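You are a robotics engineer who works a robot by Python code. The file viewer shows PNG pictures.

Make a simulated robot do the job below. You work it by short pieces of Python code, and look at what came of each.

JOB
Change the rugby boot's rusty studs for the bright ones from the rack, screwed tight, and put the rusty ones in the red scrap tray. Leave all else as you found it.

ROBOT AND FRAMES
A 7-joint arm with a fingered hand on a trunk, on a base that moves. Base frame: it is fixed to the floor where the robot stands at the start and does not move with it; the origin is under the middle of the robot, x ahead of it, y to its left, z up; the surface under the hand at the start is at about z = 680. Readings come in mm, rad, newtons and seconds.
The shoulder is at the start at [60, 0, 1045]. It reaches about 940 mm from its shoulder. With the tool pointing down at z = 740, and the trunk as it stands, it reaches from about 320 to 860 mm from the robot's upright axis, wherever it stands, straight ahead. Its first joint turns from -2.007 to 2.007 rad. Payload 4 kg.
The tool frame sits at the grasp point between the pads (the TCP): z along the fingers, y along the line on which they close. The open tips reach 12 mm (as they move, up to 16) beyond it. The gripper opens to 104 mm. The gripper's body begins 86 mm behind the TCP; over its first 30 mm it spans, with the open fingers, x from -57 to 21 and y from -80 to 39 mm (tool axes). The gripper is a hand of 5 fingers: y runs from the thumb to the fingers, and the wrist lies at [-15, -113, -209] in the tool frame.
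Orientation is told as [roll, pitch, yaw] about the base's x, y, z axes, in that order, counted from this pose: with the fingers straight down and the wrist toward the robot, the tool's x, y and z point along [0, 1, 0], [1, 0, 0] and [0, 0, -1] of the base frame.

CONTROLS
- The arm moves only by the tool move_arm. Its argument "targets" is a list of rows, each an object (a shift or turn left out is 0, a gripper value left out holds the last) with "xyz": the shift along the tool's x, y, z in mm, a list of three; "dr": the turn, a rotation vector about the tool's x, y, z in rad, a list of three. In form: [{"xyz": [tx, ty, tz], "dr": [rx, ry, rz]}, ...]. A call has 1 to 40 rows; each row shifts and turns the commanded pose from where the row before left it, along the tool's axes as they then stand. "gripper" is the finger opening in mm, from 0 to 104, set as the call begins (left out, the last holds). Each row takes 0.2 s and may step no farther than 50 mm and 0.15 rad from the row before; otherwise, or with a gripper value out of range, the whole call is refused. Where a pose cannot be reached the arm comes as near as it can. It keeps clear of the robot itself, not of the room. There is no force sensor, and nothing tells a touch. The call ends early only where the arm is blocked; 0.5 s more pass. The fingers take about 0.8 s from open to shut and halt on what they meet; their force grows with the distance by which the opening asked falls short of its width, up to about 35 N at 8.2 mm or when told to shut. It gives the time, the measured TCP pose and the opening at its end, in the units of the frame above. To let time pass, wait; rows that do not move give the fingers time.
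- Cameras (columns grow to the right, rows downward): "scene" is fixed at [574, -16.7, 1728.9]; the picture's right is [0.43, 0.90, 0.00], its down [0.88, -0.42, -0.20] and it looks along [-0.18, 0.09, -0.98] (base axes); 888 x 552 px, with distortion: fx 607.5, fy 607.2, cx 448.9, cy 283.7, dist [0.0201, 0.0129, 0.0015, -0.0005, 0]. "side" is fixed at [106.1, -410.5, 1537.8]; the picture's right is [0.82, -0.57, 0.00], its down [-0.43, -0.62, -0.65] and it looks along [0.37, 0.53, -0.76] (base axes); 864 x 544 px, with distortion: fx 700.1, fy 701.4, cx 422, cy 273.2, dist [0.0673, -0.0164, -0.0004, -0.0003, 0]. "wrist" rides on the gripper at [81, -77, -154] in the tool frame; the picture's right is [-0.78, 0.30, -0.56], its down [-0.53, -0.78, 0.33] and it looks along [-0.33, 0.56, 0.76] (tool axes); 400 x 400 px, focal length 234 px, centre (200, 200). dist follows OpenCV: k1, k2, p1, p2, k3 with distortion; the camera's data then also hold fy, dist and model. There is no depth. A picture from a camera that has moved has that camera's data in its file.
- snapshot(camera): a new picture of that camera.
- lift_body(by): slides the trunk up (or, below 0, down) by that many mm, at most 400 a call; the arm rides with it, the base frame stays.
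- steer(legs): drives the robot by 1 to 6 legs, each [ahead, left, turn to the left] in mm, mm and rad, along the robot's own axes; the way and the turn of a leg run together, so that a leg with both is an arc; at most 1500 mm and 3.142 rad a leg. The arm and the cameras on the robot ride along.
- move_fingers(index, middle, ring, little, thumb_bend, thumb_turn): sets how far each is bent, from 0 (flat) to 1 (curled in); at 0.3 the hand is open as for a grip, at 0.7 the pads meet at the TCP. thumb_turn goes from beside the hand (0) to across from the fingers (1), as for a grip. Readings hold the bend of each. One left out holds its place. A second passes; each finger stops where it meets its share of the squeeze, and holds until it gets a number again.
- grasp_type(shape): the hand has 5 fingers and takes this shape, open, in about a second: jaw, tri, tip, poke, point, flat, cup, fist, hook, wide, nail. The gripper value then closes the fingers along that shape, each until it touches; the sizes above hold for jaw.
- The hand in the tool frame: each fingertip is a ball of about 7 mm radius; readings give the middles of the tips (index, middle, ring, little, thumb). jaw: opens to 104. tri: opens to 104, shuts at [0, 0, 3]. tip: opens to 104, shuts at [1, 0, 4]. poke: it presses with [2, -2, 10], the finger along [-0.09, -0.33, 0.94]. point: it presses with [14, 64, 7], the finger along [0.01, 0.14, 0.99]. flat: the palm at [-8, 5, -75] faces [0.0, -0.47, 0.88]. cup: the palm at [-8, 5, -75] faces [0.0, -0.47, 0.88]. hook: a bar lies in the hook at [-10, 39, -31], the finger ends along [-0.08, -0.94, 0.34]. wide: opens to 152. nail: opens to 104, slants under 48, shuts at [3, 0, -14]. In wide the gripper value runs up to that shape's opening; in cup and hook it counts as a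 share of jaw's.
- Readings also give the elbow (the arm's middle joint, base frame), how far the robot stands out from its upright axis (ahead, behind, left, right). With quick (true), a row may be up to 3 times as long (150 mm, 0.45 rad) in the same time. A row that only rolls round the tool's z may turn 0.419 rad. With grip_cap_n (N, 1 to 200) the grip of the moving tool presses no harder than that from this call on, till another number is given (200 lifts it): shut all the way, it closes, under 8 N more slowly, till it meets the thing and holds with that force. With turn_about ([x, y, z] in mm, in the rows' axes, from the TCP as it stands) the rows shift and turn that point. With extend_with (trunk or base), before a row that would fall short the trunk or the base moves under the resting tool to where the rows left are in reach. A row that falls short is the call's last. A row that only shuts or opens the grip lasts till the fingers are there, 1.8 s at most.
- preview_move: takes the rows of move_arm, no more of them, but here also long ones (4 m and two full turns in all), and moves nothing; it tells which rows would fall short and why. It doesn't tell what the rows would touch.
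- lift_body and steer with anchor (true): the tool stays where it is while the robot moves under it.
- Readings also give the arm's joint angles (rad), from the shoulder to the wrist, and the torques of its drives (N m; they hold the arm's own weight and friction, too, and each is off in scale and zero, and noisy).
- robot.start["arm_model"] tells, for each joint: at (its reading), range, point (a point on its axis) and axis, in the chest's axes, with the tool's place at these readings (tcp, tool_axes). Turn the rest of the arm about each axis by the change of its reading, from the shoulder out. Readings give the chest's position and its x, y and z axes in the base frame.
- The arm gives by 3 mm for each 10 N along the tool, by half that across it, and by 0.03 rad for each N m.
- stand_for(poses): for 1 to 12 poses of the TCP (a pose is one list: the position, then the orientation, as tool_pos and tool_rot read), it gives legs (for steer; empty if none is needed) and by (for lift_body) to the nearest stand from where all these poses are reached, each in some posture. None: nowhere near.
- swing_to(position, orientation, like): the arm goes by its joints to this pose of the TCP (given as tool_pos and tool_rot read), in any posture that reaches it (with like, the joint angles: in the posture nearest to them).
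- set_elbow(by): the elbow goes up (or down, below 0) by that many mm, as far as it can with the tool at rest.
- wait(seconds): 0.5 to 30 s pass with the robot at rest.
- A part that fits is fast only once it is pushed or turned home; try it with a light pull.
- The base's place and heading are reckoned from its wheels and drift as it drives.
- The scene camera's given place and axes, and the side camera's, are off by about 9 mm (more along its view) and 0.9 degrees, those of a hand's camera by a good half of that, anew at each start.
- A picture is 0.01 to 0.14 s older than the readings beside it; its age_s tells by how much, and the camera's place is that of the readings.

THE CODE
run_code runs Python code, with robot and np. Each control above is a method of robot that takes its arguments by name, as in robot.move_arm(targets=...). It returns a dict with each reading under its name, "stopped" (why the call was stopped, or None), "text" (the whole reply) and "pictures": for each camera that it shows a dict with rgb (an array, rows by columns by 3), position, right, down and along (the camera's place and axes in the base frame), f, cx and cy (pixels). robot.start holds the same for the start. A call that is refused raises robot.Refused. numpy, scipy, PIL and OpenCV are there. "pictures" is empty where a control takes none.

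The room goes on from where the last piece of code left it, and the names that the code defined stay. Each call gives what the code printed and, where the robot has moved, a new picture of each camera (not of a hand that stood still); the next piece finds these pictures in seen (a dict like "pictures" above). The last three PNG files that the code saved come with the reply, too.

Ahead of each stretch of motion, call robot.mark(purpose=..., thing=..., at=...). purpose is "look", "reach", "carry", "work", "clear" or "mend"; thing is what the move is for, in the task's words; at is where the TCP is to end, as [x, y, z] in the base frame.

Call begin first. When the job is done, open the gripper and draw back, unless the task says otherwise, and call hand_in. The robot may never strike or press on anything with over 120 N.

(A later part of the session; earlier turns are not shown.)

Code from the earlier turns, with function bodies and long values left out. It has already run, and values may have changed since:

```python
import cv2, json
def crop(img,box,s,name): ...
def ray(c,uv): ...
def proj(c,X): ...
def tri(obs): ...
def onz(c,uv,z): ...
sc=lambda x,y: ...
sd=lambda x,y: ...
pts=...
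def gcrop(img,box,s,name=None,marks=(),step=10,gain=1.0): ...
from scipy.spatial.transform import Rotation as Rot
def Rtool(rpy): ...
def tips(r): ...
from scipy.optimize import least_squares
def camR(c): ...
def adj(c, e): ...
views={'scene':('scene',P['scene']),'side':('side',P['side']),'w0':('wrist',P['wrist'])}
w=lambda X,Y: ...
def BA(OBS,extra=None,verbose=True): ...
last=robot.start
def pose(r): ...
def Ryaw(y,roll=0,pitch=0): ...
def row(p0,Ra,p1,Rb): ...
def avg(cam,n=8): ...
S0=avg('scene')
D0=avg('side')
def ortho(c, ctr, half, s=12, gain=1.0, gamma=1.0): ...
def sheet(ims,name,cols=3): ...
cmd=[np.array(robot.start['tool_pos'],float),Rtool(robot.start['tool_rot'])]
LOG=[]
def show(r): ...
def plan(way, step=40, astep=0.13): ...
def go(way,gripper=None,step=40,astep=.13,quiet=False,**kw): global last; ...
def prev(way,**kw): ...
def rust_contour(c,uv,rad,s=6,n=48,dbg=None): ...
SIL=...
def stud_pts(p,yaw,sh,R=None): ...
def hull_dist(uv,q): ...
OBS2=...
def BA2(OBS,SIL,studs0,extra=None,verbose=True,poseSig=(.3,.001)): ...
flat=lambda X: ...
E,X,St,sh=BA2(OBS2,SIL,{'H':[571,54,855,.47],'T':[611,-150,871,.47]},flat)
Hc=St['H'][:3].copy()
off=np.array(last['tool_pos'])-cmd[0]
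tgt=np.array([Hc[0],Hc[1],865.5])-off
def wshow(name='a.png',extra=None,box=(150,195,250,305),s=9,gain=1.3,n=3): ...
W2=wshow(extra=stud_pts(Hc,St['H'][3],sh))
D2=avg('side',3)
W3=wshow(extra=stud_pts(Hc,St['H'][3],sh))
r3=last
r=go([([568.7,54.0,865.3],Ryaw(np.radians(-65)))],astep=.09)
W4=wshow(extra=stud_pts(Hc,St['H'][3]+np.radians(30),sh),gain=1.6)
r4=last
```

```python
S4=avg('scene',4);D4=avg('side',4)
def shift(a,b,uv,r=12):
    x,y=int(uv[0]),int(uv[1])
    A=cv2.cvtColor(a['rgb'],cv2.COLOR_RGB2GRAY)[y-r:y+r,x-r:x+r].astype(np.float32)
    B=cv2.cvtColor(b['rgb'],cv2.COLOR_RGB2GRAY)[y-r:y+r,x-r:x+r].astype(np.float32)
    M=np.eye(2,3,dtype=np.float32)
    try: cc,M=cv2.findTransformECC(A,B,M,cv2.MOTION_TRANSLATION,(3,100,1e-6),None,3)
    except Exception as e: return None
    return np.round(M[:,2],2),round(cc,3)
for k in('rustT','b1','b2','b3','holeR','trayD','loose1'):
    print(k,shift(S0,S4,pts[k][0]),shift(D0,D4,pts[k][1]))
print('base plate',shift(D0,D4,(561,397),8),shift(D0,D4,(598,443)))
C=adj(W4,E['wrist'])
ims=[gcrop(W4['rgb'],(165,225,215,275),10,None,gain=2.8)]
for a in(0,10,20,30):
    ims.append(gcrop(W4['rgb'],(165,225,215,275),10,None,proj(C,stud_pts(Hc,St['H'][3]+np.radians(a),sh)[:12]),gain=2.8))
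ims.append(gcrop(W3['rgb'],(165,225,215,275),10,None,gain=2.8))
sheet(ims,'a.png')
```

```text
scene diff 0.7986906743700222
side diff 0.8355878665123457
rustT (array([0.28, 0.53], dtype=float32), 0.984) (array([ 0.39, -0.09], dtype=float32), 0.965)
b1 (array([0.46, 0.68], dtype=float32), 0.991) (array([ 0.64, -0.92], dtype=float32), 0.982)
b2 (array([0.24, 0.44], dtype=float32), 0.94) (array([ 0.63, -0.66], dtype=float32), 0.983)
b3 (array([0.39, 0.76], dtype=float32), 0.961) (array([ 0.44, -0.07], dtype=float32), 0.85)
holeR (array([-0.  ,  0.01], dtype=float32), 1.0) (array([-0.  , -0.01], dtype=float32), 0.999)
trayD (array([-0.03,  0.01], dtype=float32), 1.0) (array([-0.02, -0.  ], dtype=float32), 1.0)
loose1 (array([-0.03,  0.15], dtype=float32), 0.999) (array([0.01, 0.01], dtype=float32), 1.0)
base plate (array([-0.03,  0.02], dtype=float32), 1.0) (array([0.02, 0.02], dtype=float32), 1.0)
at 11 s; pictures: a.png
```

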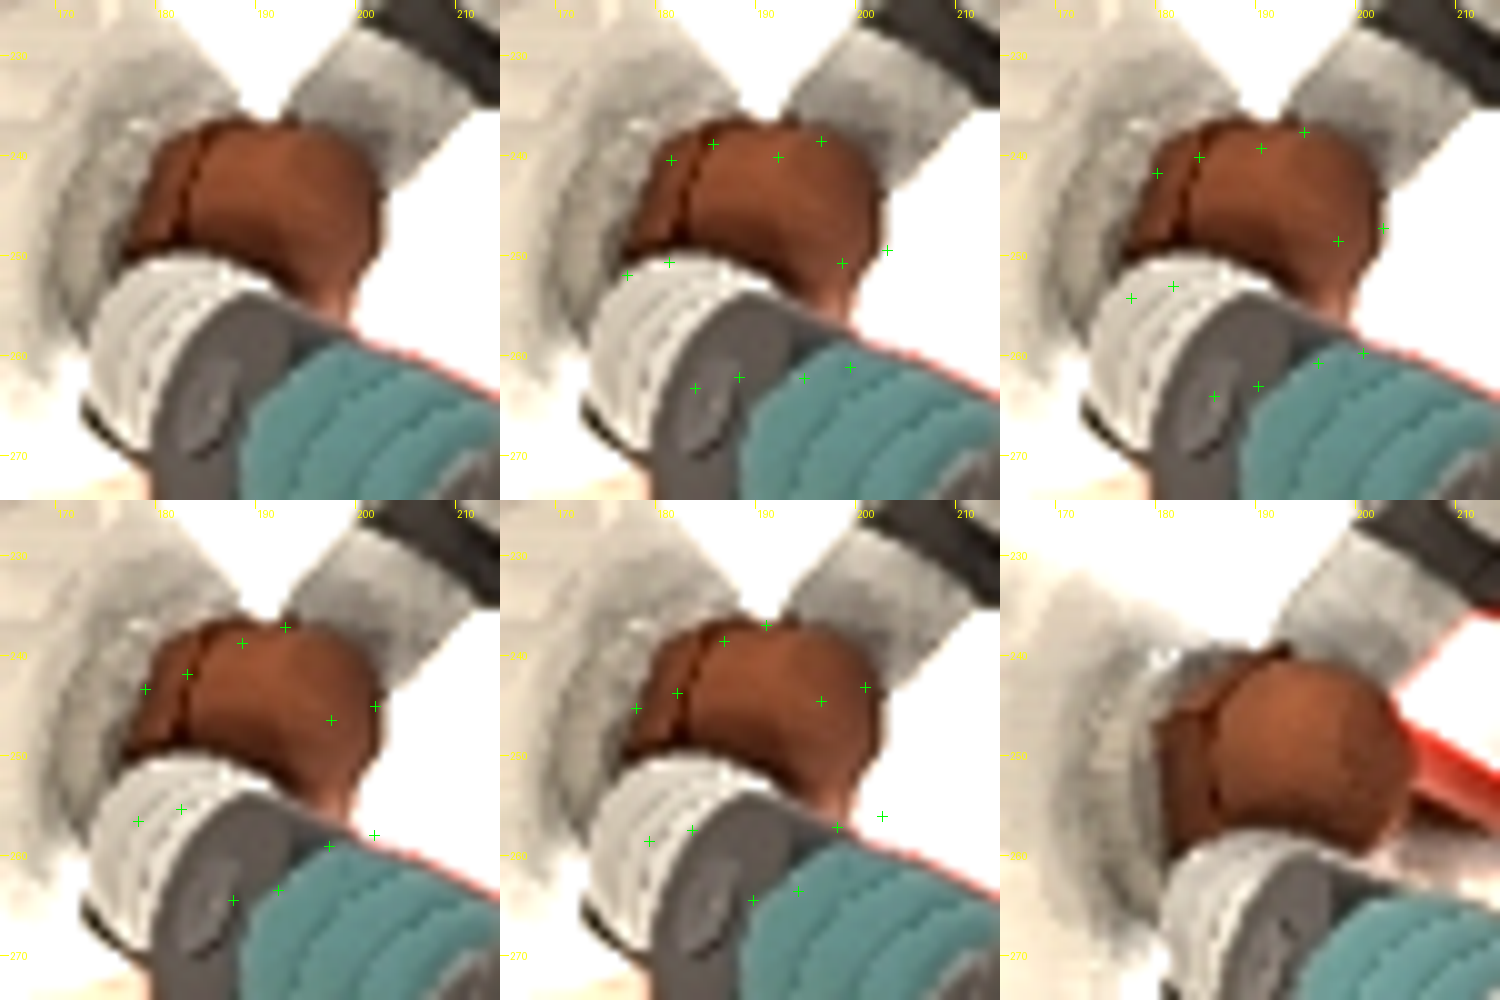

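```python
AM=robot.start['arm_model']
def fk(q,chest=None,axes=None):
    Rr=np.eye(3);t=np.zeros(3);ps=[];ax=[];Ts=[]
    for i in range(7):
        a=np.array(AM['axis'][i]);a=a/np.linalg.norm(a);p=np.array(AM['point'][i])
        ps.append(Rr@p+t);ax.append(Rr@a)
        Ri=Rot.from_rotvec(a*(q[i]-AM['at'][i])).as_matrix()
        t=Rr@(p-Ri@p)+t;Rr=Rr@Ri;Ts.append((Rr.copy(),t.copy()))
    tcp=Rr@np.array(AM['tcp'])+t;Rt=Rr@np.array(AM['tool_axes']).T
    c=np.array([1.2,1.6,1046.]) if chest is None else np.array(chest)
    A=np.eye(3) if axes is None else np.array(axes).T
    return A@tcp+c,A@Rt,np.array(ps)@A.T+c,np.array(ax)@A.T,Ts
def jac(r):
    tcp,Rt,ps,ax,_=fk(r['joint angles'],r['chest position'],r['chest axes'])
    return np.vstack([np.cross(ax,(tcp-ps)/1000).T,ax.T])
for p,R,r in LOG:
    tcp,Rt,ps,ax,_=fk(r['joint angles'],r['chest position'],r['chest axes'])
    print(tcp-np.array(r['tool_pos']),np.round(Rot.from_matrix(Rt@pose(r)[1].T).as_rotvec()*1000,1),r['joint torques'])
print(jac(r3).round(2));print(jac(r4).round(2))
gcrop(D0['rgb'],(490,260,680,450),6,'a.png',gain=1.8)
gcrop(W4['rgb'],(50,180,200,320),7,'b.png',gain=1.5)
```

```text
[-0.43 -2.12  0.71] [ 2.2 -0.2 -1. ] [-0.86, -24.26, -0.34, -8.39, -0.63, -0.65, 0.06]
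[-2.64 -4.55 -0.65] [-0.6 -0.7 -1.2] [0.0, -25.74, -0.04, -7.63, -0.66, -0.64, 0.02]
[-2.92 -2.69  0.09] [ 0.5 -1.1 -0.3] [0.06, -25.27, -0.29, -7.55, -0.7, -0.63, -0.06]
[-0.76 -1.27  0.61] [ 0.3 -2.3  0.2] [1.16, -26.38, -1.0, -7.6, -0.98, -0.9, 0.02]
[ 0.63 -3.42  1.56] [-1.9 -0.3 -1. ] [0.29, -24.55, 0.19, -10.26, -1.53, 1.05, 0.08]
[[ 0.05 -0.17 -0.07 -0.4  -0.13  0.18  0.03]
 [-0.51 -0.04  0.48 -0.11  0.15  0.13 -0.02]
 [-0.   -0.5  -0.05 -0.24 -0.09 -0.07  0.01]
 [-0.   -0.25  0.7  -0.32  0.73  0.63 -0.05]
 [-0.    0.97  0.18  0.94  0.3  -0.64 -0.6 ]
 [-1.    0.    0.7   0.08 -0.61  0.44 -0.8 ]]
[[ 0.05 -0.17 -0.07 -0.43 -0.13  0.14  0.04]
 [-0.5  -0.04  0.5  -0.12  0.1   0.18  0.  ]
 [-0.   -0.5  -0.04 -0.28 -0.08 -0.05  0.01]
 [-0.   -0.23  0.61 -0.32  0.66  0.73  0.24]
 [ 0.    0.97  0.14  0.94  0.28 -0.44 -0.55]
 [-1.    0.    0.78  0.08 -0.69  0.52 -0.8 ]]
at 11 s; pictures: a.png, b.png
```

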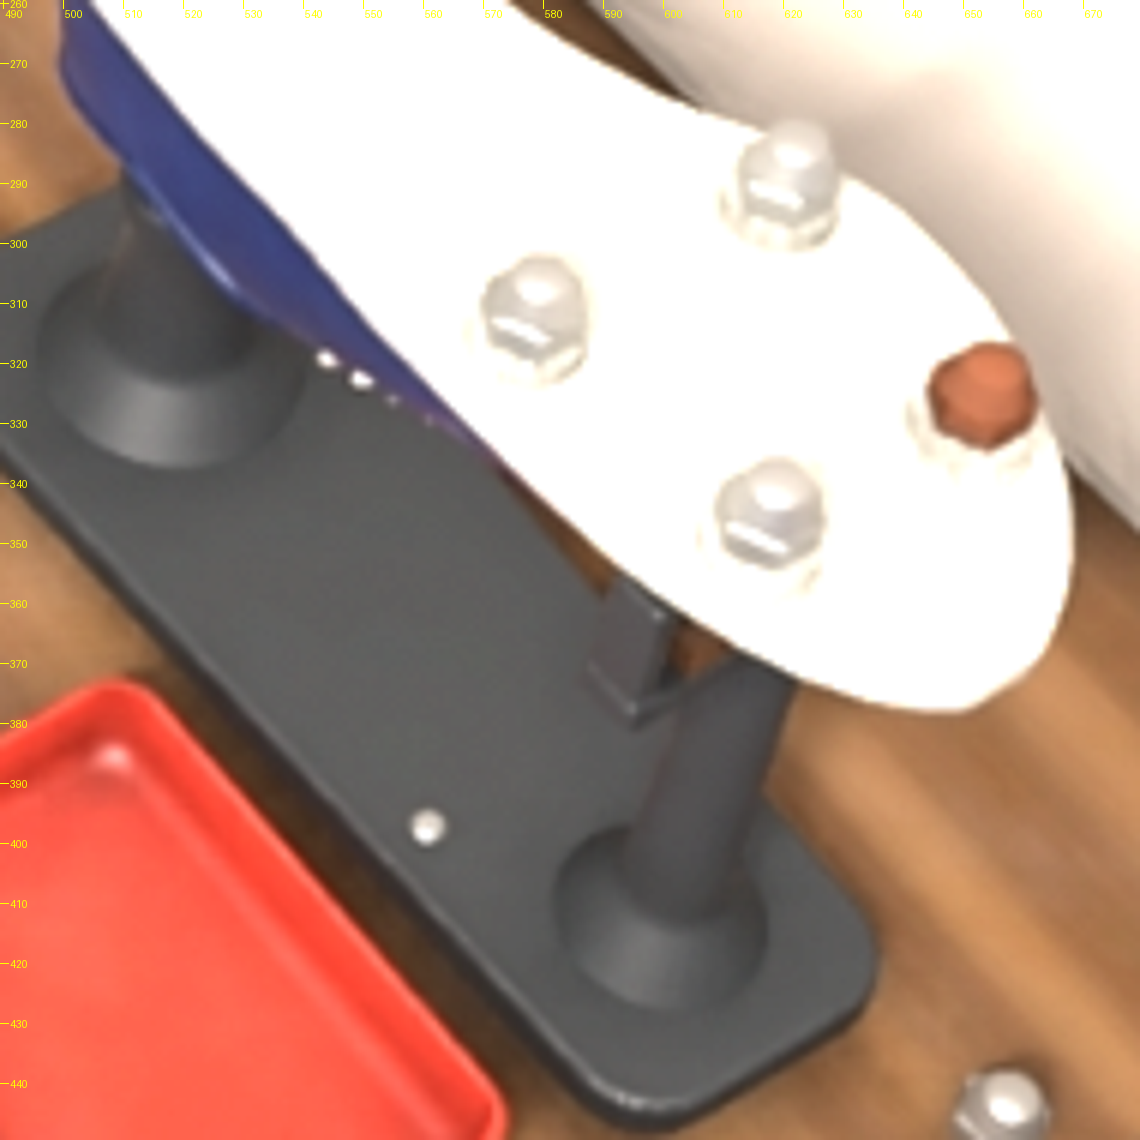

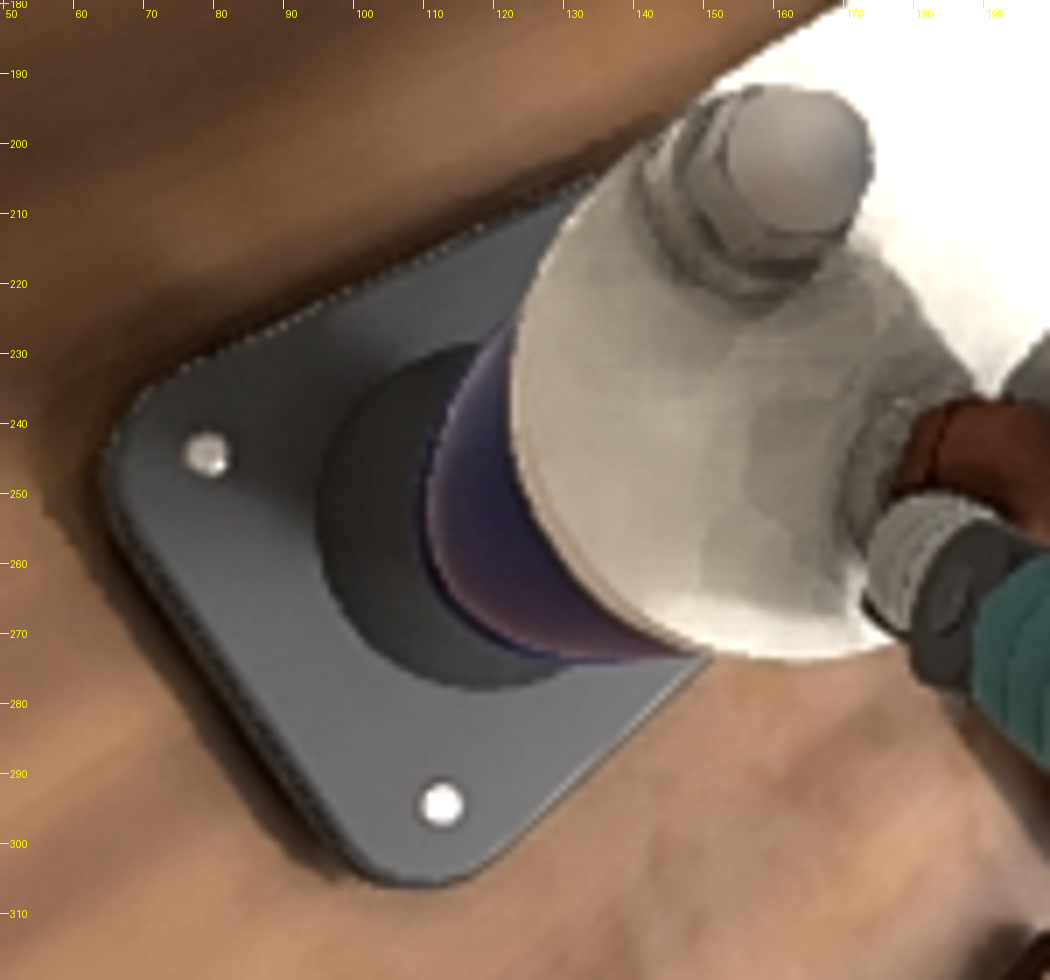

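```python
Hc[0]+=1.0
def wpic(angles=(0,),ctr=None,yaw0=None,shp=None,gain=2.5,box=(165,222,220,277),n=2):
    c=dict(robot.snapshot(camera='wrist')['pictures']['wrist']);C=adj(c,E['wrist'])
    ctr=Hc if ctr is None else ctr;yaw0=St['H'][3] if yaw0 is None else yaw0
    ims=[gcrop(c['rgb'],box,9,None,gain=gain)]
    for a in angles: ims.append(gcrop(c['rgb'],box,9,None,proj(C,stud_pts(ctr,yaw0+np.radians(a),sh if shp is None else shp)[:12]),gain=gain))
    sheet(ims,'a.png');return c
r=go([([569.5,54.2,865.3],Ryaw(np.radians(-50)))],astep=.07)
print(r['bend'])
W5=wpic((0,15));r5=last
```

```text
t 12.0 pos [576.7, 44.7, 866.8] rot [0.003, -0.003, -0.883] w 7.8 stop None
  meas-cmd [ 7.2 -9.5  1.5] [ -0.4  -4.2 -10.3] mrad; tips [2.9, -0.3, 0.1] [-5.9, 10.7, -8.2]
  q [-0.18, 0.621, 0.134, 1.763, 2.079, -0.785, -1.18] tq [-10.0, -19.63, 7.94, 0.63, 2.37, -0.21, -0.74] chest [4.2, -1.3, 1045.2]
[0.73, 1.0, 1.0, 1.0, 0.74, 1.0]
at 12 s; pictures: scene, wrist, side, a.png
```

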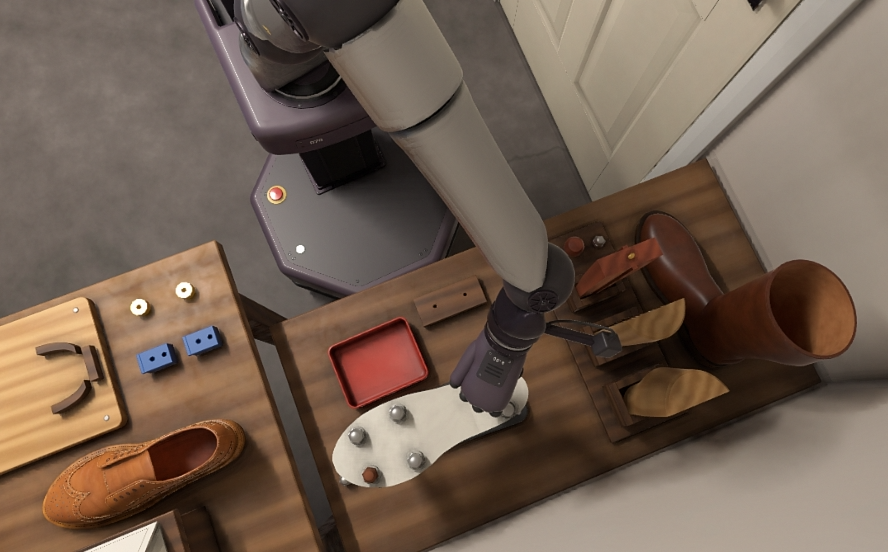

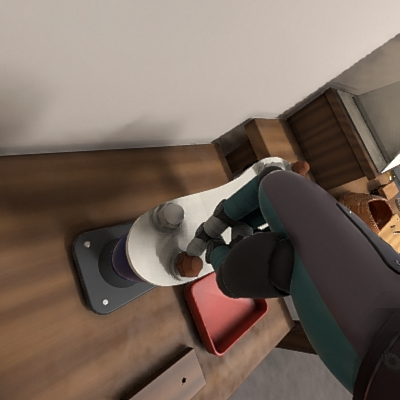

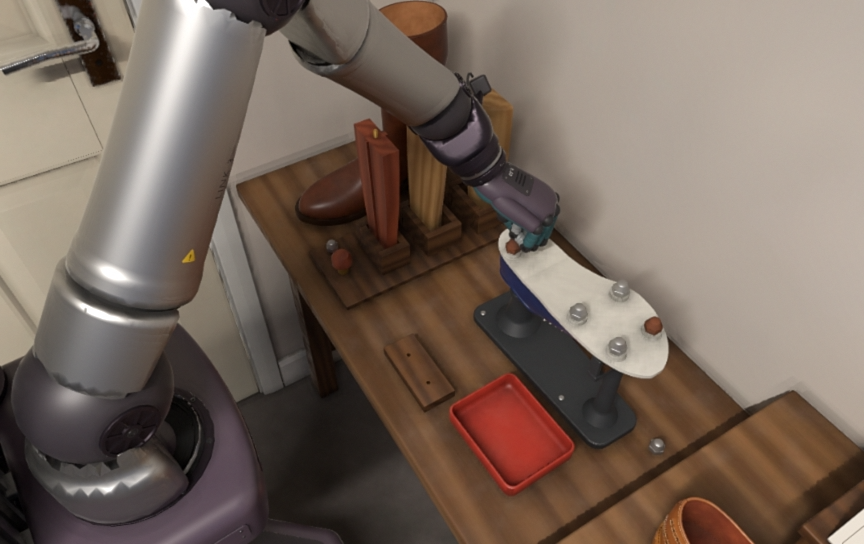

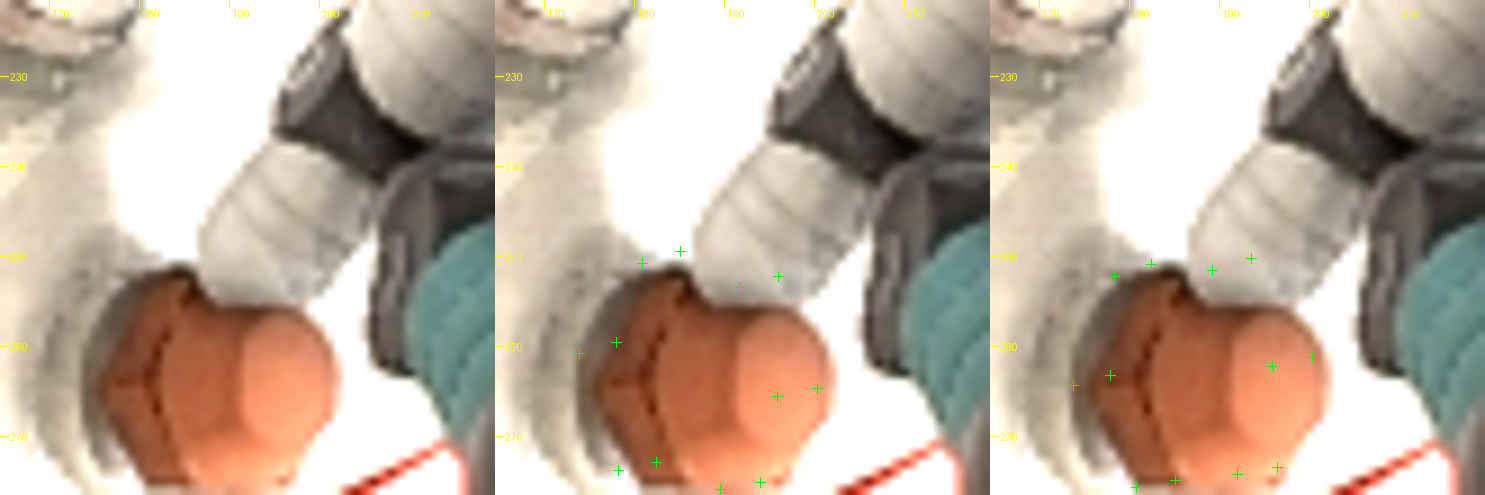

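```python
D5=avg('side',4);S5=avg('scene',4);W5=avg('wrist',3)
for k in('rustT','b1','b2','b3'):
    print(k,shift(S0,S5,pts[k][0]),shift(D0,D5,pts[k][1]))
def ball(C,p,r=7,n=16):
    d=p-C['position'];d/=np.linalg.norm(d);a=np.cross(d,[0,0,1.]);a/=np.linalg.norm(a);b=np.cross(d,a)
    t=np.linspace(0,2*np.pi,n,endpoint=False)
    return p+r*(np.cos(t)[:,None]*a+np.sin(t)[:,None]*b)
Tt=tips(r5);print(Tt[[0,4]])
Cd=adj(D5,E['side']);Cw=adj(W5,E['wrist']);H5=St['H'][:3]+[-.7,0,0]
ims=[gcrop(D5['rgb'],(495,220,545,270),12,None,gain=1.2),gcrop(D5['rgb'],(495,220,545,270),12,None,proj(Cd,np.vstack([ball(Cd,Tt[0]),ball(Cd,Tt[4]),stud_pts(H5,St['H'][3],sh)])),gain=1.2),
gcrop(W5['rgb'],(165,232,215,282),12,None,gain=1.4),gcrop(W5['rgb'],(165,232,215,282),12,None,proj(Cw,np.vstack([ball(Cw,Tt[0]),stud_pts(H5,St['H'][3],sh)])),gain=1.4)]
sheet(ims,'a.png',2)
```

```text
side diff 0.8378353077342048
scene diff 0.7998875233929582
wrist diff 5.954083333333333
rustT (array([-0.17, -0.4 ], dtype=float32), 0.95) (array([-0.43, -0.05], dtype=float32), 0.937)
b1 (array([-0.57, -0.66], dtype=float32), 0.99) (array([-0.73,  0.83], dtype=float32), 0.985)
b2 (array([-0.3 , -0.32], dtype=float32), 0.931) (array([-0.5 ,  0.73], dtype=float32), 0.742)
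b3 (array([-0.33, -0.7 ], dtype=float32), 0.948) (array([-0.43, -0.12], dtype=float32), 0.745)
[[578.75  46.77 866.71]
 [578.9   32.69 875.01]]
at 12 s; pictures: a.png
```

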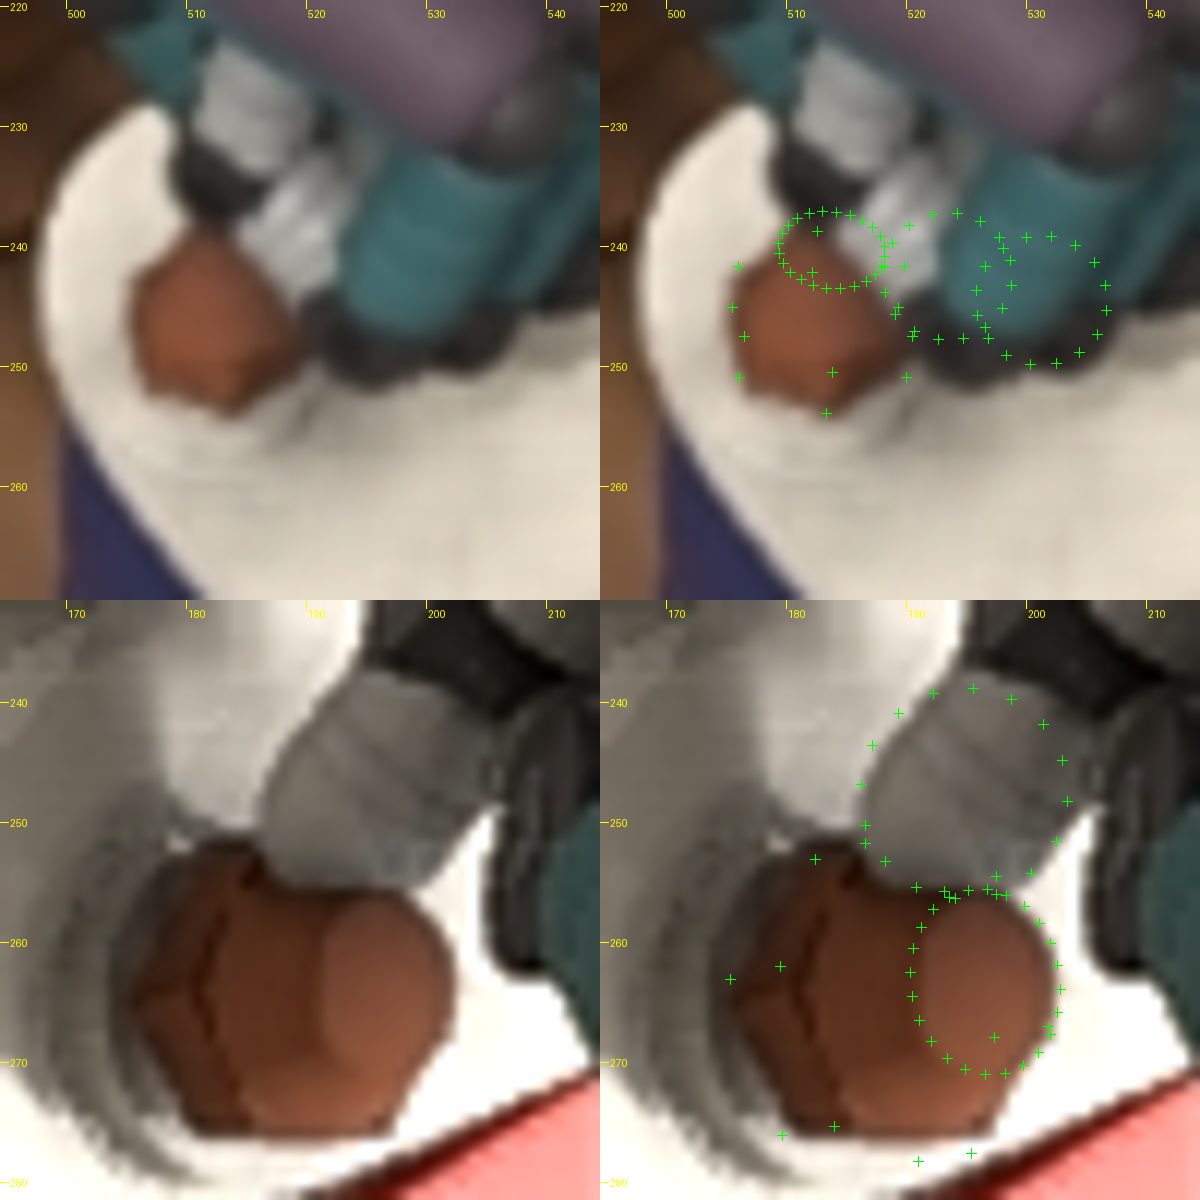

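```python
robot.mark(purpose='mend',thing='rusty heel stud',at=[569,54,882])
r=robot.move_fingers(index=0.58);last=r;show(r);print(r['bend'],r['fingertips']);r6=r
r=go([([569,54.2,882],Ryaw(np.radians(-50)))],step=18)
print(r['bend'],r['fingertips']);r7=r
```

```text
t 13.6 pos [568.3, 53.0, 865.2] rot [-0.003, 0.005, -0.875] w 2.6 stop None
  meas-cmd [-1.2 -1.2 -0.1] [ 1.9  5.5 -2.3] mrad; tips [5.8, 25.5, 4.7] [4.1, 20.2, -12.0]
  q [-0.185, 0.621, 0.141, 1.77, 2.084, -0.785, -1.183] tq [0.03, -21.25, 0.35, -7.99, -0.5, -0.39, -0.06] chest [1.9, 1.6, 1046.5]
[0.56, 1.0, 1.0, 1.0, 0.84, 1.0] [[5.8, 25.5, 4.7], [-8.6, 1.0, -59.2], [-25.9, -3.6, -65.7], [-36.1, -4.9, -70.7], [4.1, 20.2, -12.0]]
t 14.2 pos [568.6, 52.2, 880.8] rot [0.0, 0.004, -0.872] w 2.6 stop None
  meas-cmd [-0.4 -2.  -1.2] [3.1 2.6 0.7] mrad; tips [6.1, 26.3, 3.6] [4.0, 20.0, -12.2]
  q [-0.173, 0.588, 0.159, 1.768, 2.11, -0.808, -1.222] tq [0.23, -21.83, 0.48, -8.2, -0.5, -0.41, -0.04] chest [2.0, 1.4, 1046.5]
[0.55, 1.0, 1.0, 1.0, 0.86, 1.0] [[6.1, 26.3, 3.6], [-8.6, 1.0, -59.2], [-25.9, -3.6, -65.7], [-36.1, -4.9, -70.7], [4.0, 20.0, -12.2]]
at 14 s; pictures: scene, wrist, side
```

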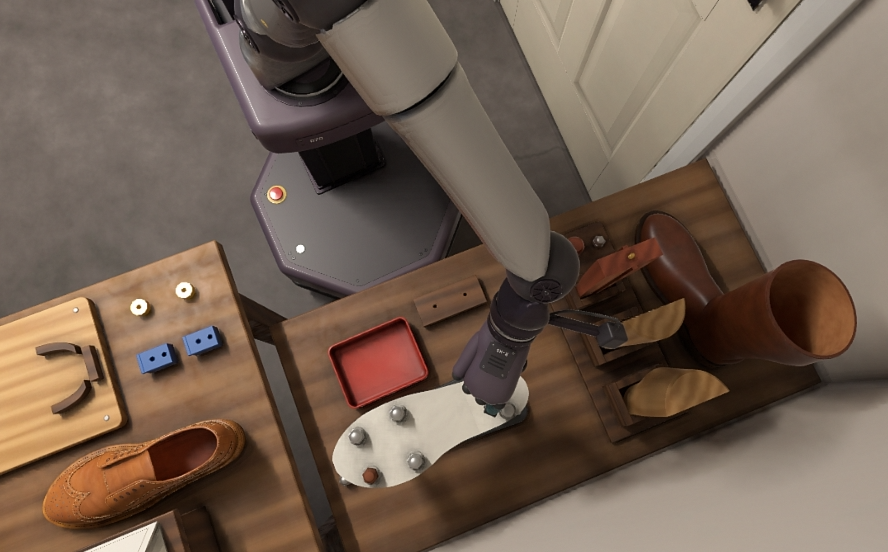

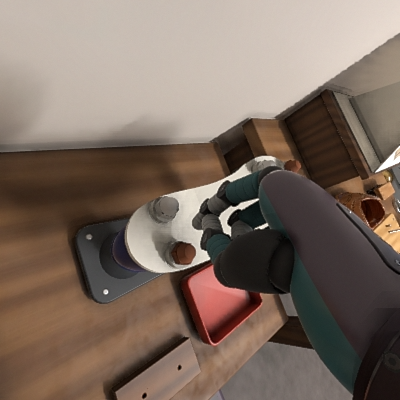

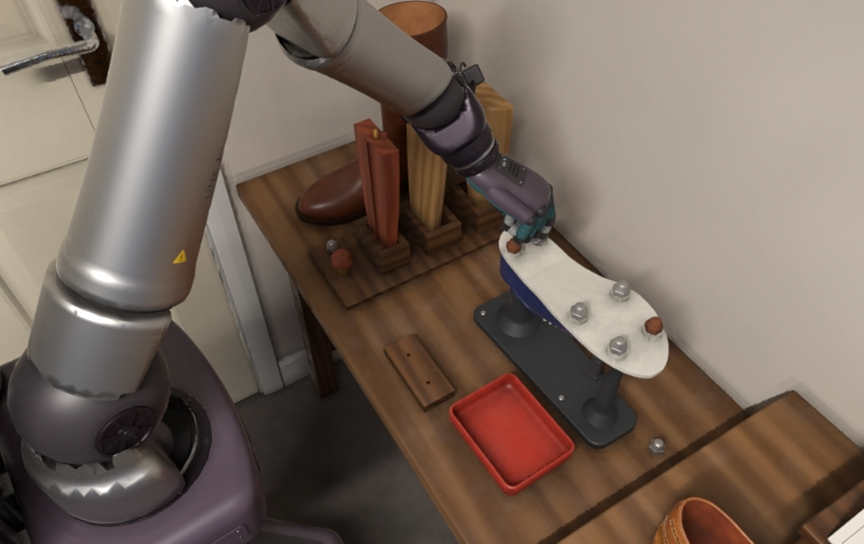

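```python
D7=avg('side',4);S7=avg('scene',4);W7=avg('wrist',4)
for k in('rustT','b1','b2','b3'):
    print(k,shift(S0,S7,pts[k][0]),shift(D0,D7,pts[k][1]))
def blob(c,uv,rad=5,dark=False,it=3):
    g=cv2.cvtColor(c['rgb'],cv2.COLOR_RGB2GRAY).astype(float);u,v=uv
    for _ in range(it):
        x0,y0=int(round(u))-rad,int(round(v))-rad
        a=g[y0:y0+2*rad+1,x0:x0+2*rad+1];a=-a if dark else a
        bg=np.median(np.r_[a[0],a[-1],a[:,0],a[:,-1]]);pk=a.max()
        wgt=np.clip((a-bg)/(pk-bg+1e-6)-.15,0,.35)
        yy,xx=np.mgrid[:2*rad+1,:2*rad+1];u=x0+(wgt*xx).sum()/wgt.sum();v=y0+(wgt*yy).sum()/wgt.sum()
    return np.array([u,v])
views.update({'w2':('wrist',W2),'w4':('wrist',W4),'w5':('wrist',W5),'w7':('wrist',W7)})
new=[];ims=[]
for v,ks in {'w1':['screw','screw2','holeL'],'w2':['screw','screw2','holeL'],'w4':['screw','screw2','holeL','holeR'],'w5':['screw','screw2','holeR'],'w7':['screw','screw2','holeL','holeR']}.items():
    c=views[v][1];C=adj(c,E['wrist'])
    for k in ks:
        p=proj(C,X[k])[0]
        if not(8<p[0]<390 and 8<p[1]<390): print('out',v,k);continue
        b=blob(c,p,6,k.startswith('hole'));print(v,k,p,b-p);new.append((v,k,b,.3))
        ims.append(gcrop(c['rgb'],(int(b[0])-10,int(b[1])-10,int(b[0])+10,int(b[1])+10),9,None,[b],gain=1.5))
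sheet(ims,'a.png',6)
Cw=adj(W7,E['wrist']);Tt=tips(r7)
gcrop(W7['rgb'],(140,190,230,275),11,'b.png',proj(Cw,np.vstack([ball(Cw,Tt[0]),ball(Cw,Tt[4]),stud_pts(St['H'][:3],St['H'][3],sh)])),gain=1.3)
```

```text
side diff 0.8398444591957154
scene diff 0.7986532728380554
wrist diff 3.895675
rustT (array([-0.1 ,  0.08], dtype=float32), 0.997) (array([ 0.15, -0.01], dtype=float32), 0.995)
b1 (array([-0.15,  0.04], dtype=float32), 0.99) (array([0.12, 0.17], dtype=float32), 0.953)
b2 (array([-0.12,  0.12], dtype=float32), 0.99) (array([0.19, 0.13], dtype=float32), 0.923)
b3 (array([-0.1 ,  0.18], dtype=float32), 0.984) (array([0.04, 0.06], dtype=float32), 0.991)
w1 screw [120.26 298.47] [ 0.14 -0.39]
w1 screw2 [ 69.19 274.76] [0.47 0.05]
w1 holeL [195.45 327.57] [ 0.12 -0.11]
w2 screw [126.77 299.6 ] [-0.53 -0.52]
w2 screw2 [ 69.4  275.79] [-0.04 -0.23]
w2 holeL [208.22 327.32] [-0.32 -0.29]
w4 screw [112.64 295.66] [ 0.11 -1.22]
w4 screw2 [ 78.68 244.96] [ 0.5  -0.34]
w4 holeL [175.33 377.27] [-0.03 -1.21]
w4 holeR [200.97 343.12] [-0.02 -1.45]
w5 screw [105.64 302.52] [-0.64 -0.77]
w5 screw2 [ 87.4  244.01] [-0.55 -0.12]
w5 holeR [183.47 380.85] [ 0.02 -0.89]
w7 screw [105.58 291.11] [-0.23  0.38]
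w7 screw2 [ 88.69 235.68] [-0.13  0.92]
out w7 holeL
w7 holeR [178.88 366.71] [0.22 0.35]
at 14 s; pictures: a.png, b.png
```

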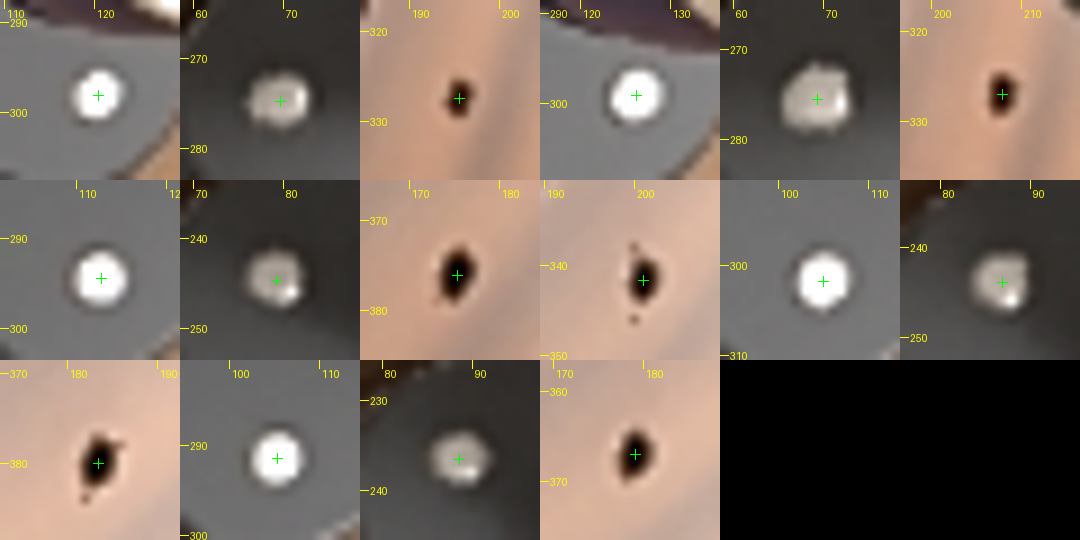

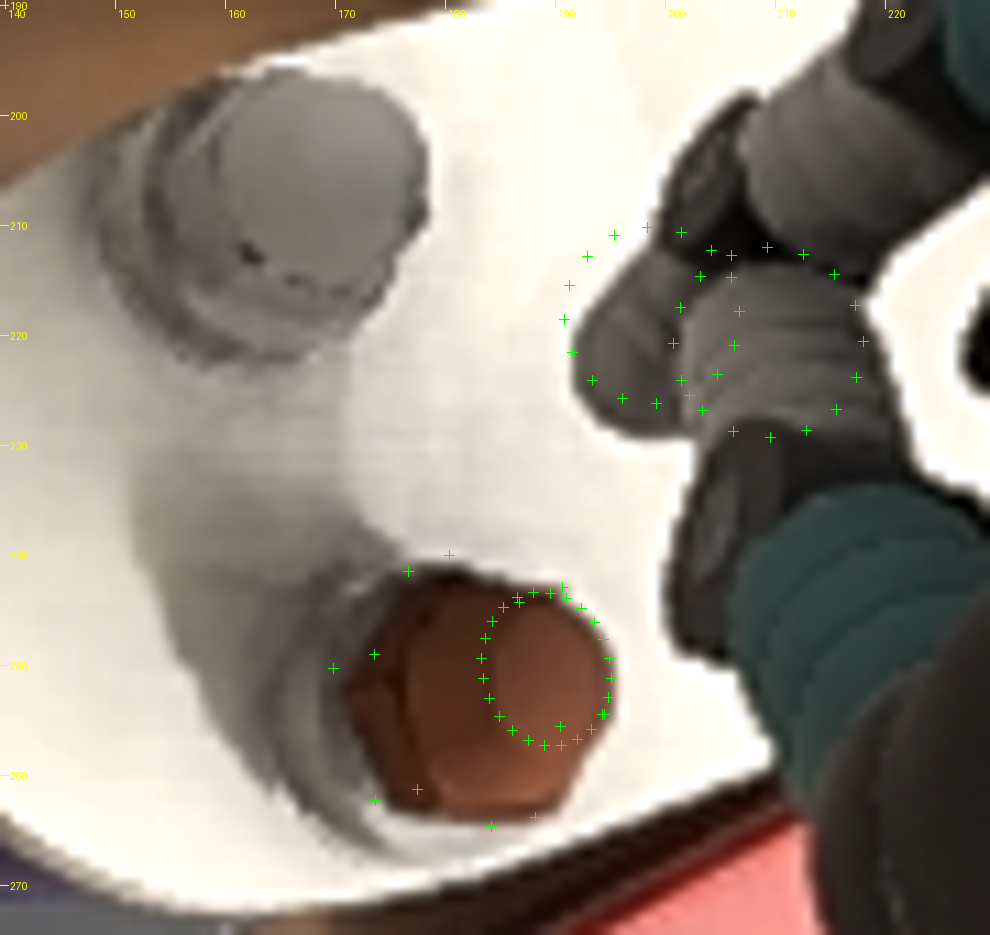

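```python
OBS3=[o for o in OBS2 if not(o[0]=='w1' and isinstance(o[1],str) and o[1] in('screw','screw2','holeL'))]+new
c7=rust_contour(W7,(183,252),19)
SIL3=SIL+[('w7','H7',c7),('side','H7',np.zeros((0,2)))][:1]
def fit_stud(obs,p0,yaw0,shp,sp=(1,1,.3),syaw=.3):
    def f(x):
        r=[(x[:3]-p0)/np.array(sp),[(x[3]-yaw0)/syaw]]
        for C,q in obs: r.append(hull_dist(proj(C,stud_pts(x[:3],x[3],shp)),q)/.5)
        return np.concatenate(r)
    s=least_squares(f,np.r_[p0,yaw0],loss='soft_l1');return s.x,s.cost
E,X,St,sh=BA2(OBS3,SIL,{'H':St['H'],'T':St['T']},flat,poseSig=(.5,.0015))
x,c=fit_stud([(adj(W7,E['wrist']),c7)],St['H'][:3],St['H'][3],sh);print(x[:3],np.degrees(x[3]),c)
x5,c=fit_stud([(adj(W5,E['wrist']),rust_contour(W5,(188,266),19)[:30])],St['H'][:3],St['H'][3],sh);print(x5[:3],np.degrees(x5[3]),c)
gcrop(W7['rgb'],(160,230,205,275),20,'a.png',proj(adj(W7,E['wrist']),stud_pts(x[:3],x[3],sh)),gain=1.6)
prev([([569,54.2,882],Ryaw(np.radians(-150))),([569,54.2,863],Ryaw(np.radians(-150)))])
```

```text
scene [-6.28 -1.04 22.4 ] [-0.59  0.22 -0.37]
side [ -3.52 -10.39   3.49] [ 0.2  -0.26  0.22]
wrist [ 1.13 -5.79 -1.98] [-0.1   0.44 -0.31]
bc [391.15 218.68 686.61] [1.46 1.54 3.18]
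holeL [417.13  85.96 695.27] [0.83 0.73 1.99]
holeR [413.64  31.22 695.39] [0.92 0.76 2.  ]
knob [424.23 285.04 718.15] [1.3  1.46 2.76]
loose1 [ 605.59 -217.07  692.57] [1.9  1.56 3.63]
loose2 [432.55 333.   700.41] [1.33 1.45 2.79]
pin [500.07 279.96 932.06] [1.13 1.1  1.64]
rk1 [444.42 113.26 695.19] [1.09 1.03 2.03]
rk2 [394.82 117.12 695.08] [1.09 1.02 2.03]
screw [554.12  84.69 693.52] [0.69 0.65 2.35]
screw2 [630.79  79.95 693.53] [0.87 0.78 2.36]
trayA [411.28 -25.87 703.76] [1.78 1.74 2.86]
trayB [512.08 -28.42 703.86] [1.97 1.95 2.98]
trayC [ 508.54 -159.64  703.8 ] [2.02 1.82 2.97]
trayD [ 405.14 -157.48  703.45] [1.98 1.83 2.94]
H [568.72  54.32 856.19] 24.636475289989775 [0.57 0.65 1.11 0.02]
T [ 608.14 -149.01  873.37] 24.876396147396388 [1.01 1.16 1.37 0.03]
shape [18.37  6.85  5.61 15.09]
res w0 [ 422.91  273.55 1024.52] [-0.05 -2.54]
res w0 [ 304.8   284.34 1026.6 ] [ 1.92 -4.07]
res side rk1 [-1.41 -0.26]
[567.68  54.06 856.27] 30.621817703438413 12.465899201598887
[568.09  54.27 856.29] 31.916348446686047 22.153460188851085
15 every row is in reach
fingertips at the last pose, as now bent (base frame): [[549.0, 35.0, 859.0], [564.0, 61.0, 922.0], [559.0, 76.0, 929.0], [554.0, 87.0, 933.0], [552.0, 39.0, 876.0]]
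at 14 s; pictures: scene, wrist, side, a.png
```

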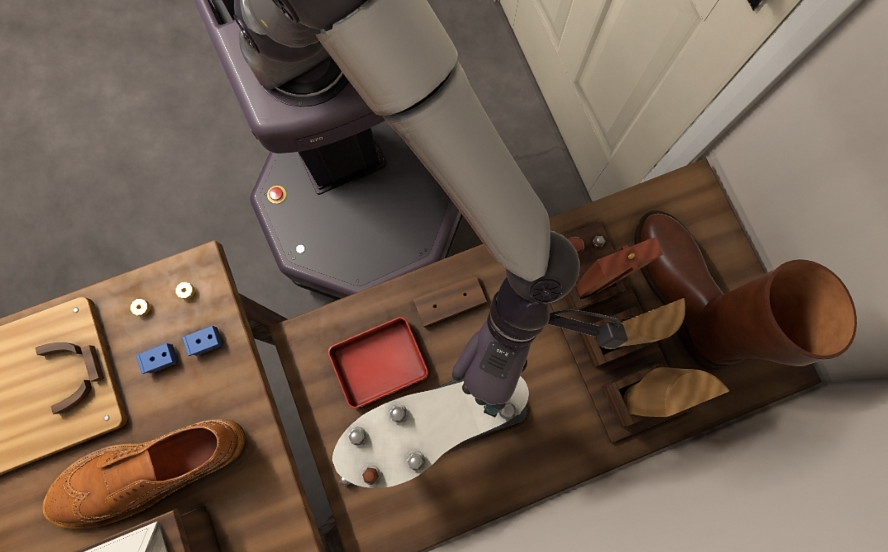

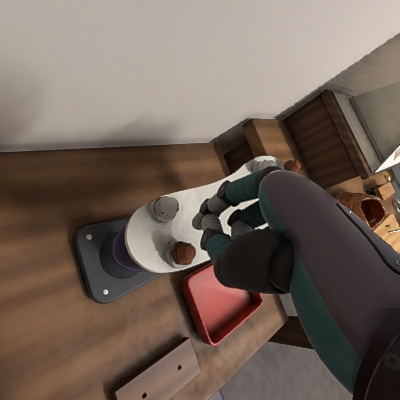

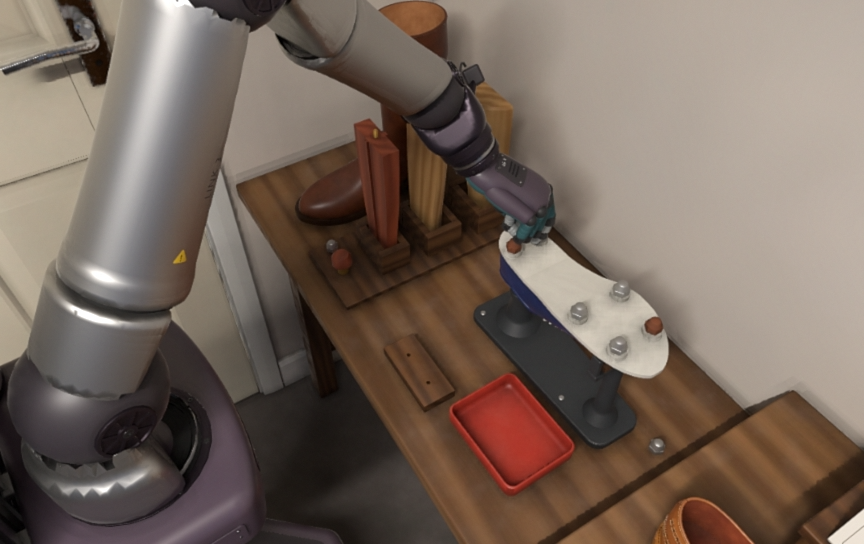

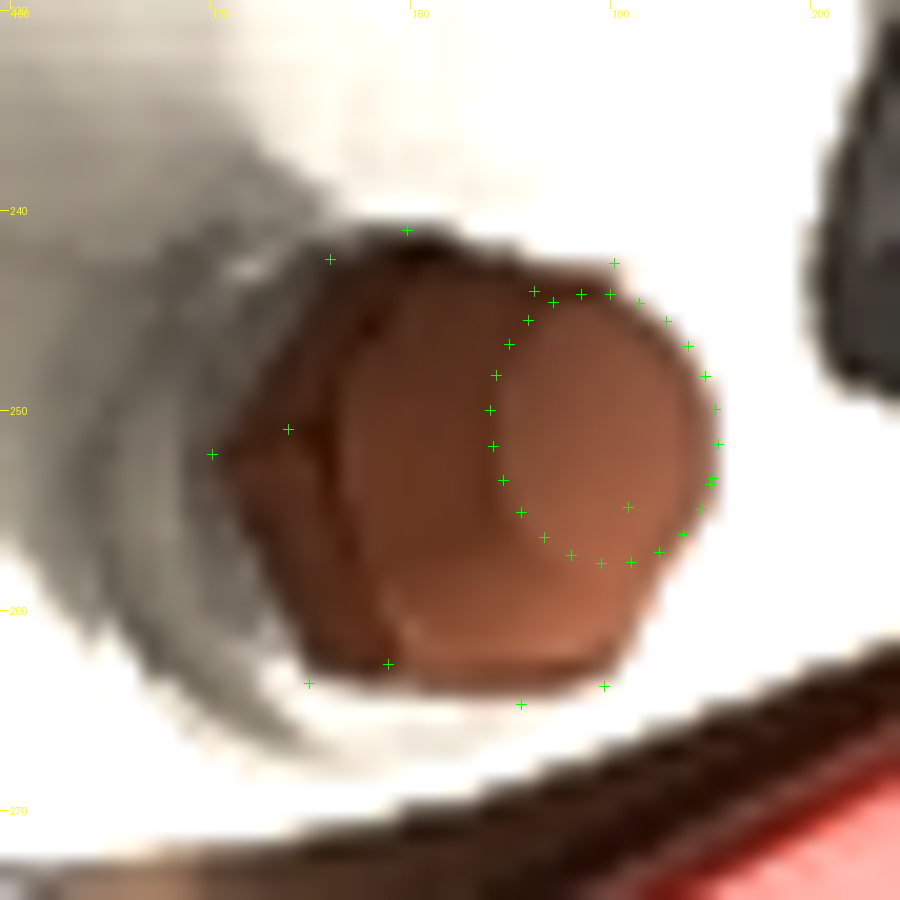

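```python
Hc=np.array([568.4,54.2,856.2]);ang=np.radians(30.8)
robot.mark(purpose='reach',thing='rusty heel stud',at=[568.4,54.2,863.2])
y=np.radians(-148)
r=go([([568.5,54.2,880],Ryaw(y)),([568.5,54.2,863.2],Ryaw(y),9)],gripper=33,astep=.145)
W8=wpic((0,),yaw0=ang,gain=1.8);r8=last
```

```text
t 17.6 pos [567.6, 52.8, 862.6] rot [-0.001, -0.002, -2.585] w 31.0 stop None
  meas-cmd [-0.9 -1.4 -0.6] [-0.2  2.2 -1.9] mrad; tips [0.2, 22.8, 4.4] [-0.4, -25.1, 3.3]
  q [-0.019, 1.033, 0.384, 1.038, 2.672, -1.768, -0.159] tq [-0.48, -28.06, 1.93, -7.55, -0.11, -0.92, 0.04] chest [3.0, 1.7, 1042.9]
at 18 s; pictures: scene, wrist, side, a.png
```

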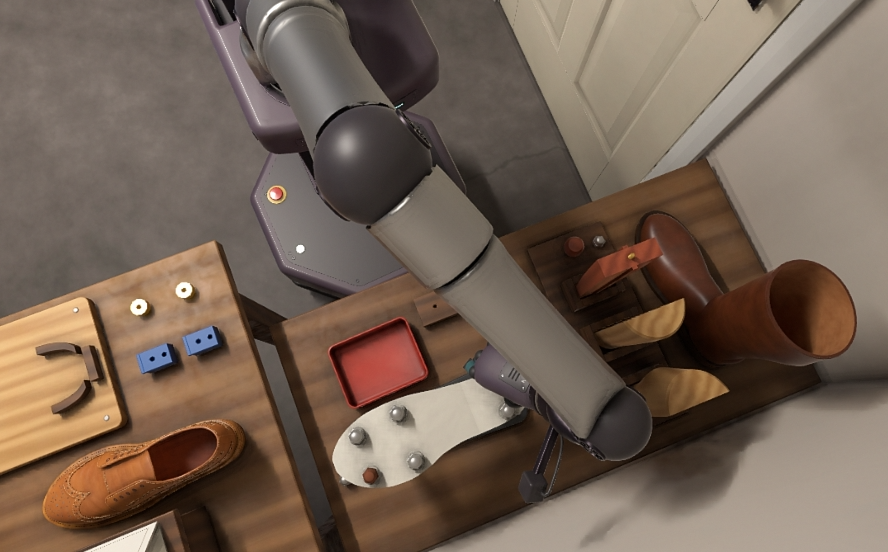

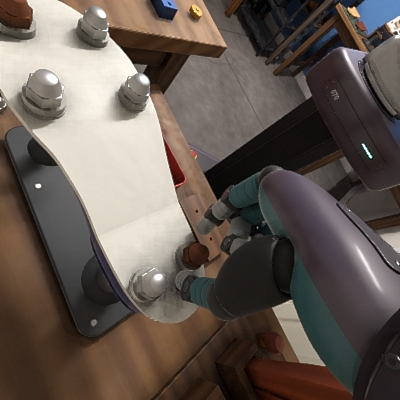

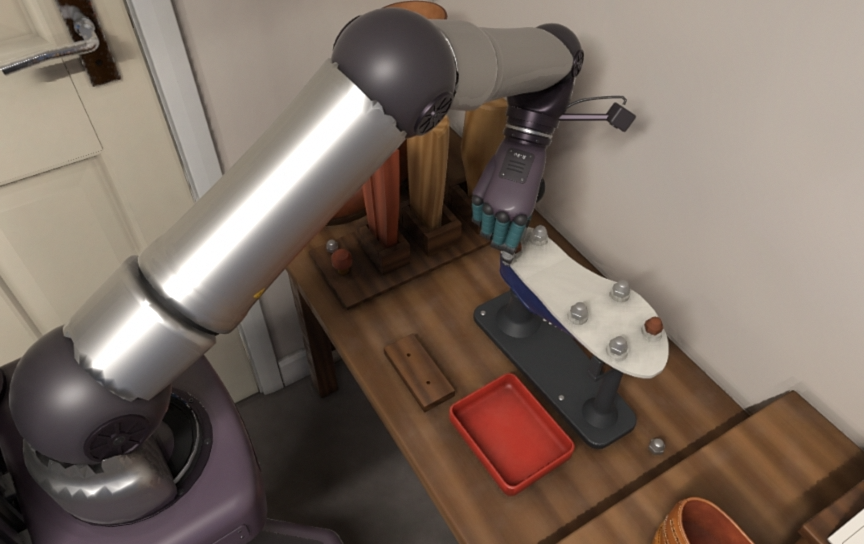

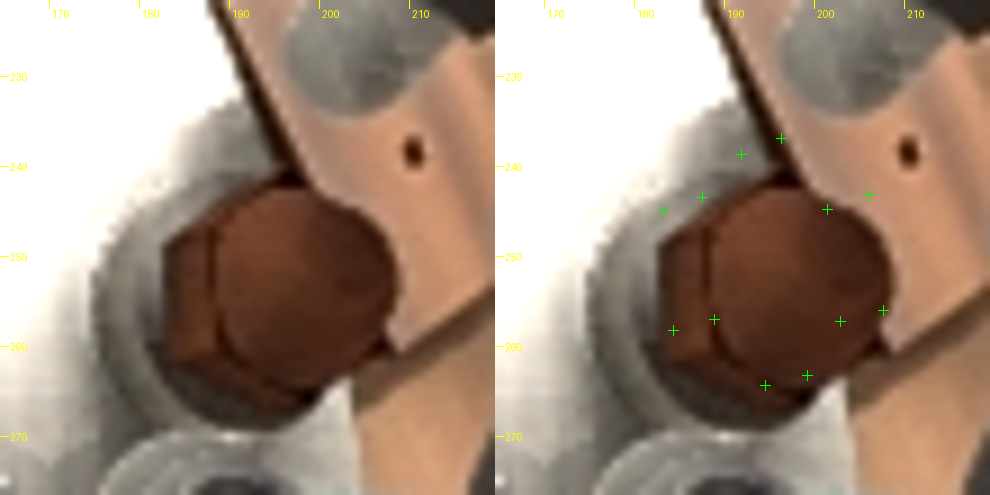

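```python
C=adj(W8,E['wrist'])
print(W8['position'],pose(r8)[0]+pose(r8)[1]@[81,-77,-154], W7['position'],pose(r7)[0]+pose(r7)[1]@[81,-77,-154])
for k in('screw','screw2','holeL','holeR'):
    p=proj(C,X[k])[0];print(k,p,blob(W8,p,6,k.startswith('hole'))-p)
S8=avg('scene',3);D8=avg('side',3)
for k in('rustT','b1','b2','b3'):
    print(k,shift(S0,S8,pts[k][0]),shift(D0,D8,pts[k][1]))
gcrop(W8['rgb'],(0,0,260,360),3,'b.png',proj(C,np.vstack([stud_pts(St['T'][:3],St['T'][3],sh)[:12],stud_pts(Hc,ang,sh)[:12],[X[k] for k in('screw','screw2','holeL','holeR')]])),step=20,gain=.9)
gcrop(W8['rgb'],(165,210,225,295),11,'a.png',proj(C,np.vstack([stud_pts(Hc,ang,sh),ball(C,tips(r8)[0]),ball(C,tips(r8)[4])])),gain=1.2)
```

```text
[ 677.9   25.4 1016.9] [ 676.11   24.74 1016.36] [ 580.3  164.  1034.7] [ 581.48  162.79 1035.11]
screw [147.8  283.88] [ 9.79 -6.87]
screw2 [ 93.84 319.77] [-0.27  2.5 ]
holeL [210.49 237.54] [-3.17 -7.43]
holeR [196.5  210.02] [-0.07  0.96]
scene diff 0.8001792553422988
side diff 0.8331191562273057
rustT (array([-0.07,  0.09], dtype=float32), 0.998) (array([ 0.13, -0.01], dtype=float32), 0.996)
b1 (array([-0.1 ,  0.01], dtype=float32), 0.993) (array([0.11, 0.14], dtype=float32), 0.95)
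b2 (array([-0.12,  0.09], dtype=float32), 0.992) (array([0.23, 0.14], dtype=float32), 0.923)
b3 (array([-0.07,  0.16], dtype=float32), 0.985) (array([0.05, 0.03], dtype=float32), 0.989)
at 18 s; pictures: b.png, a.png
```

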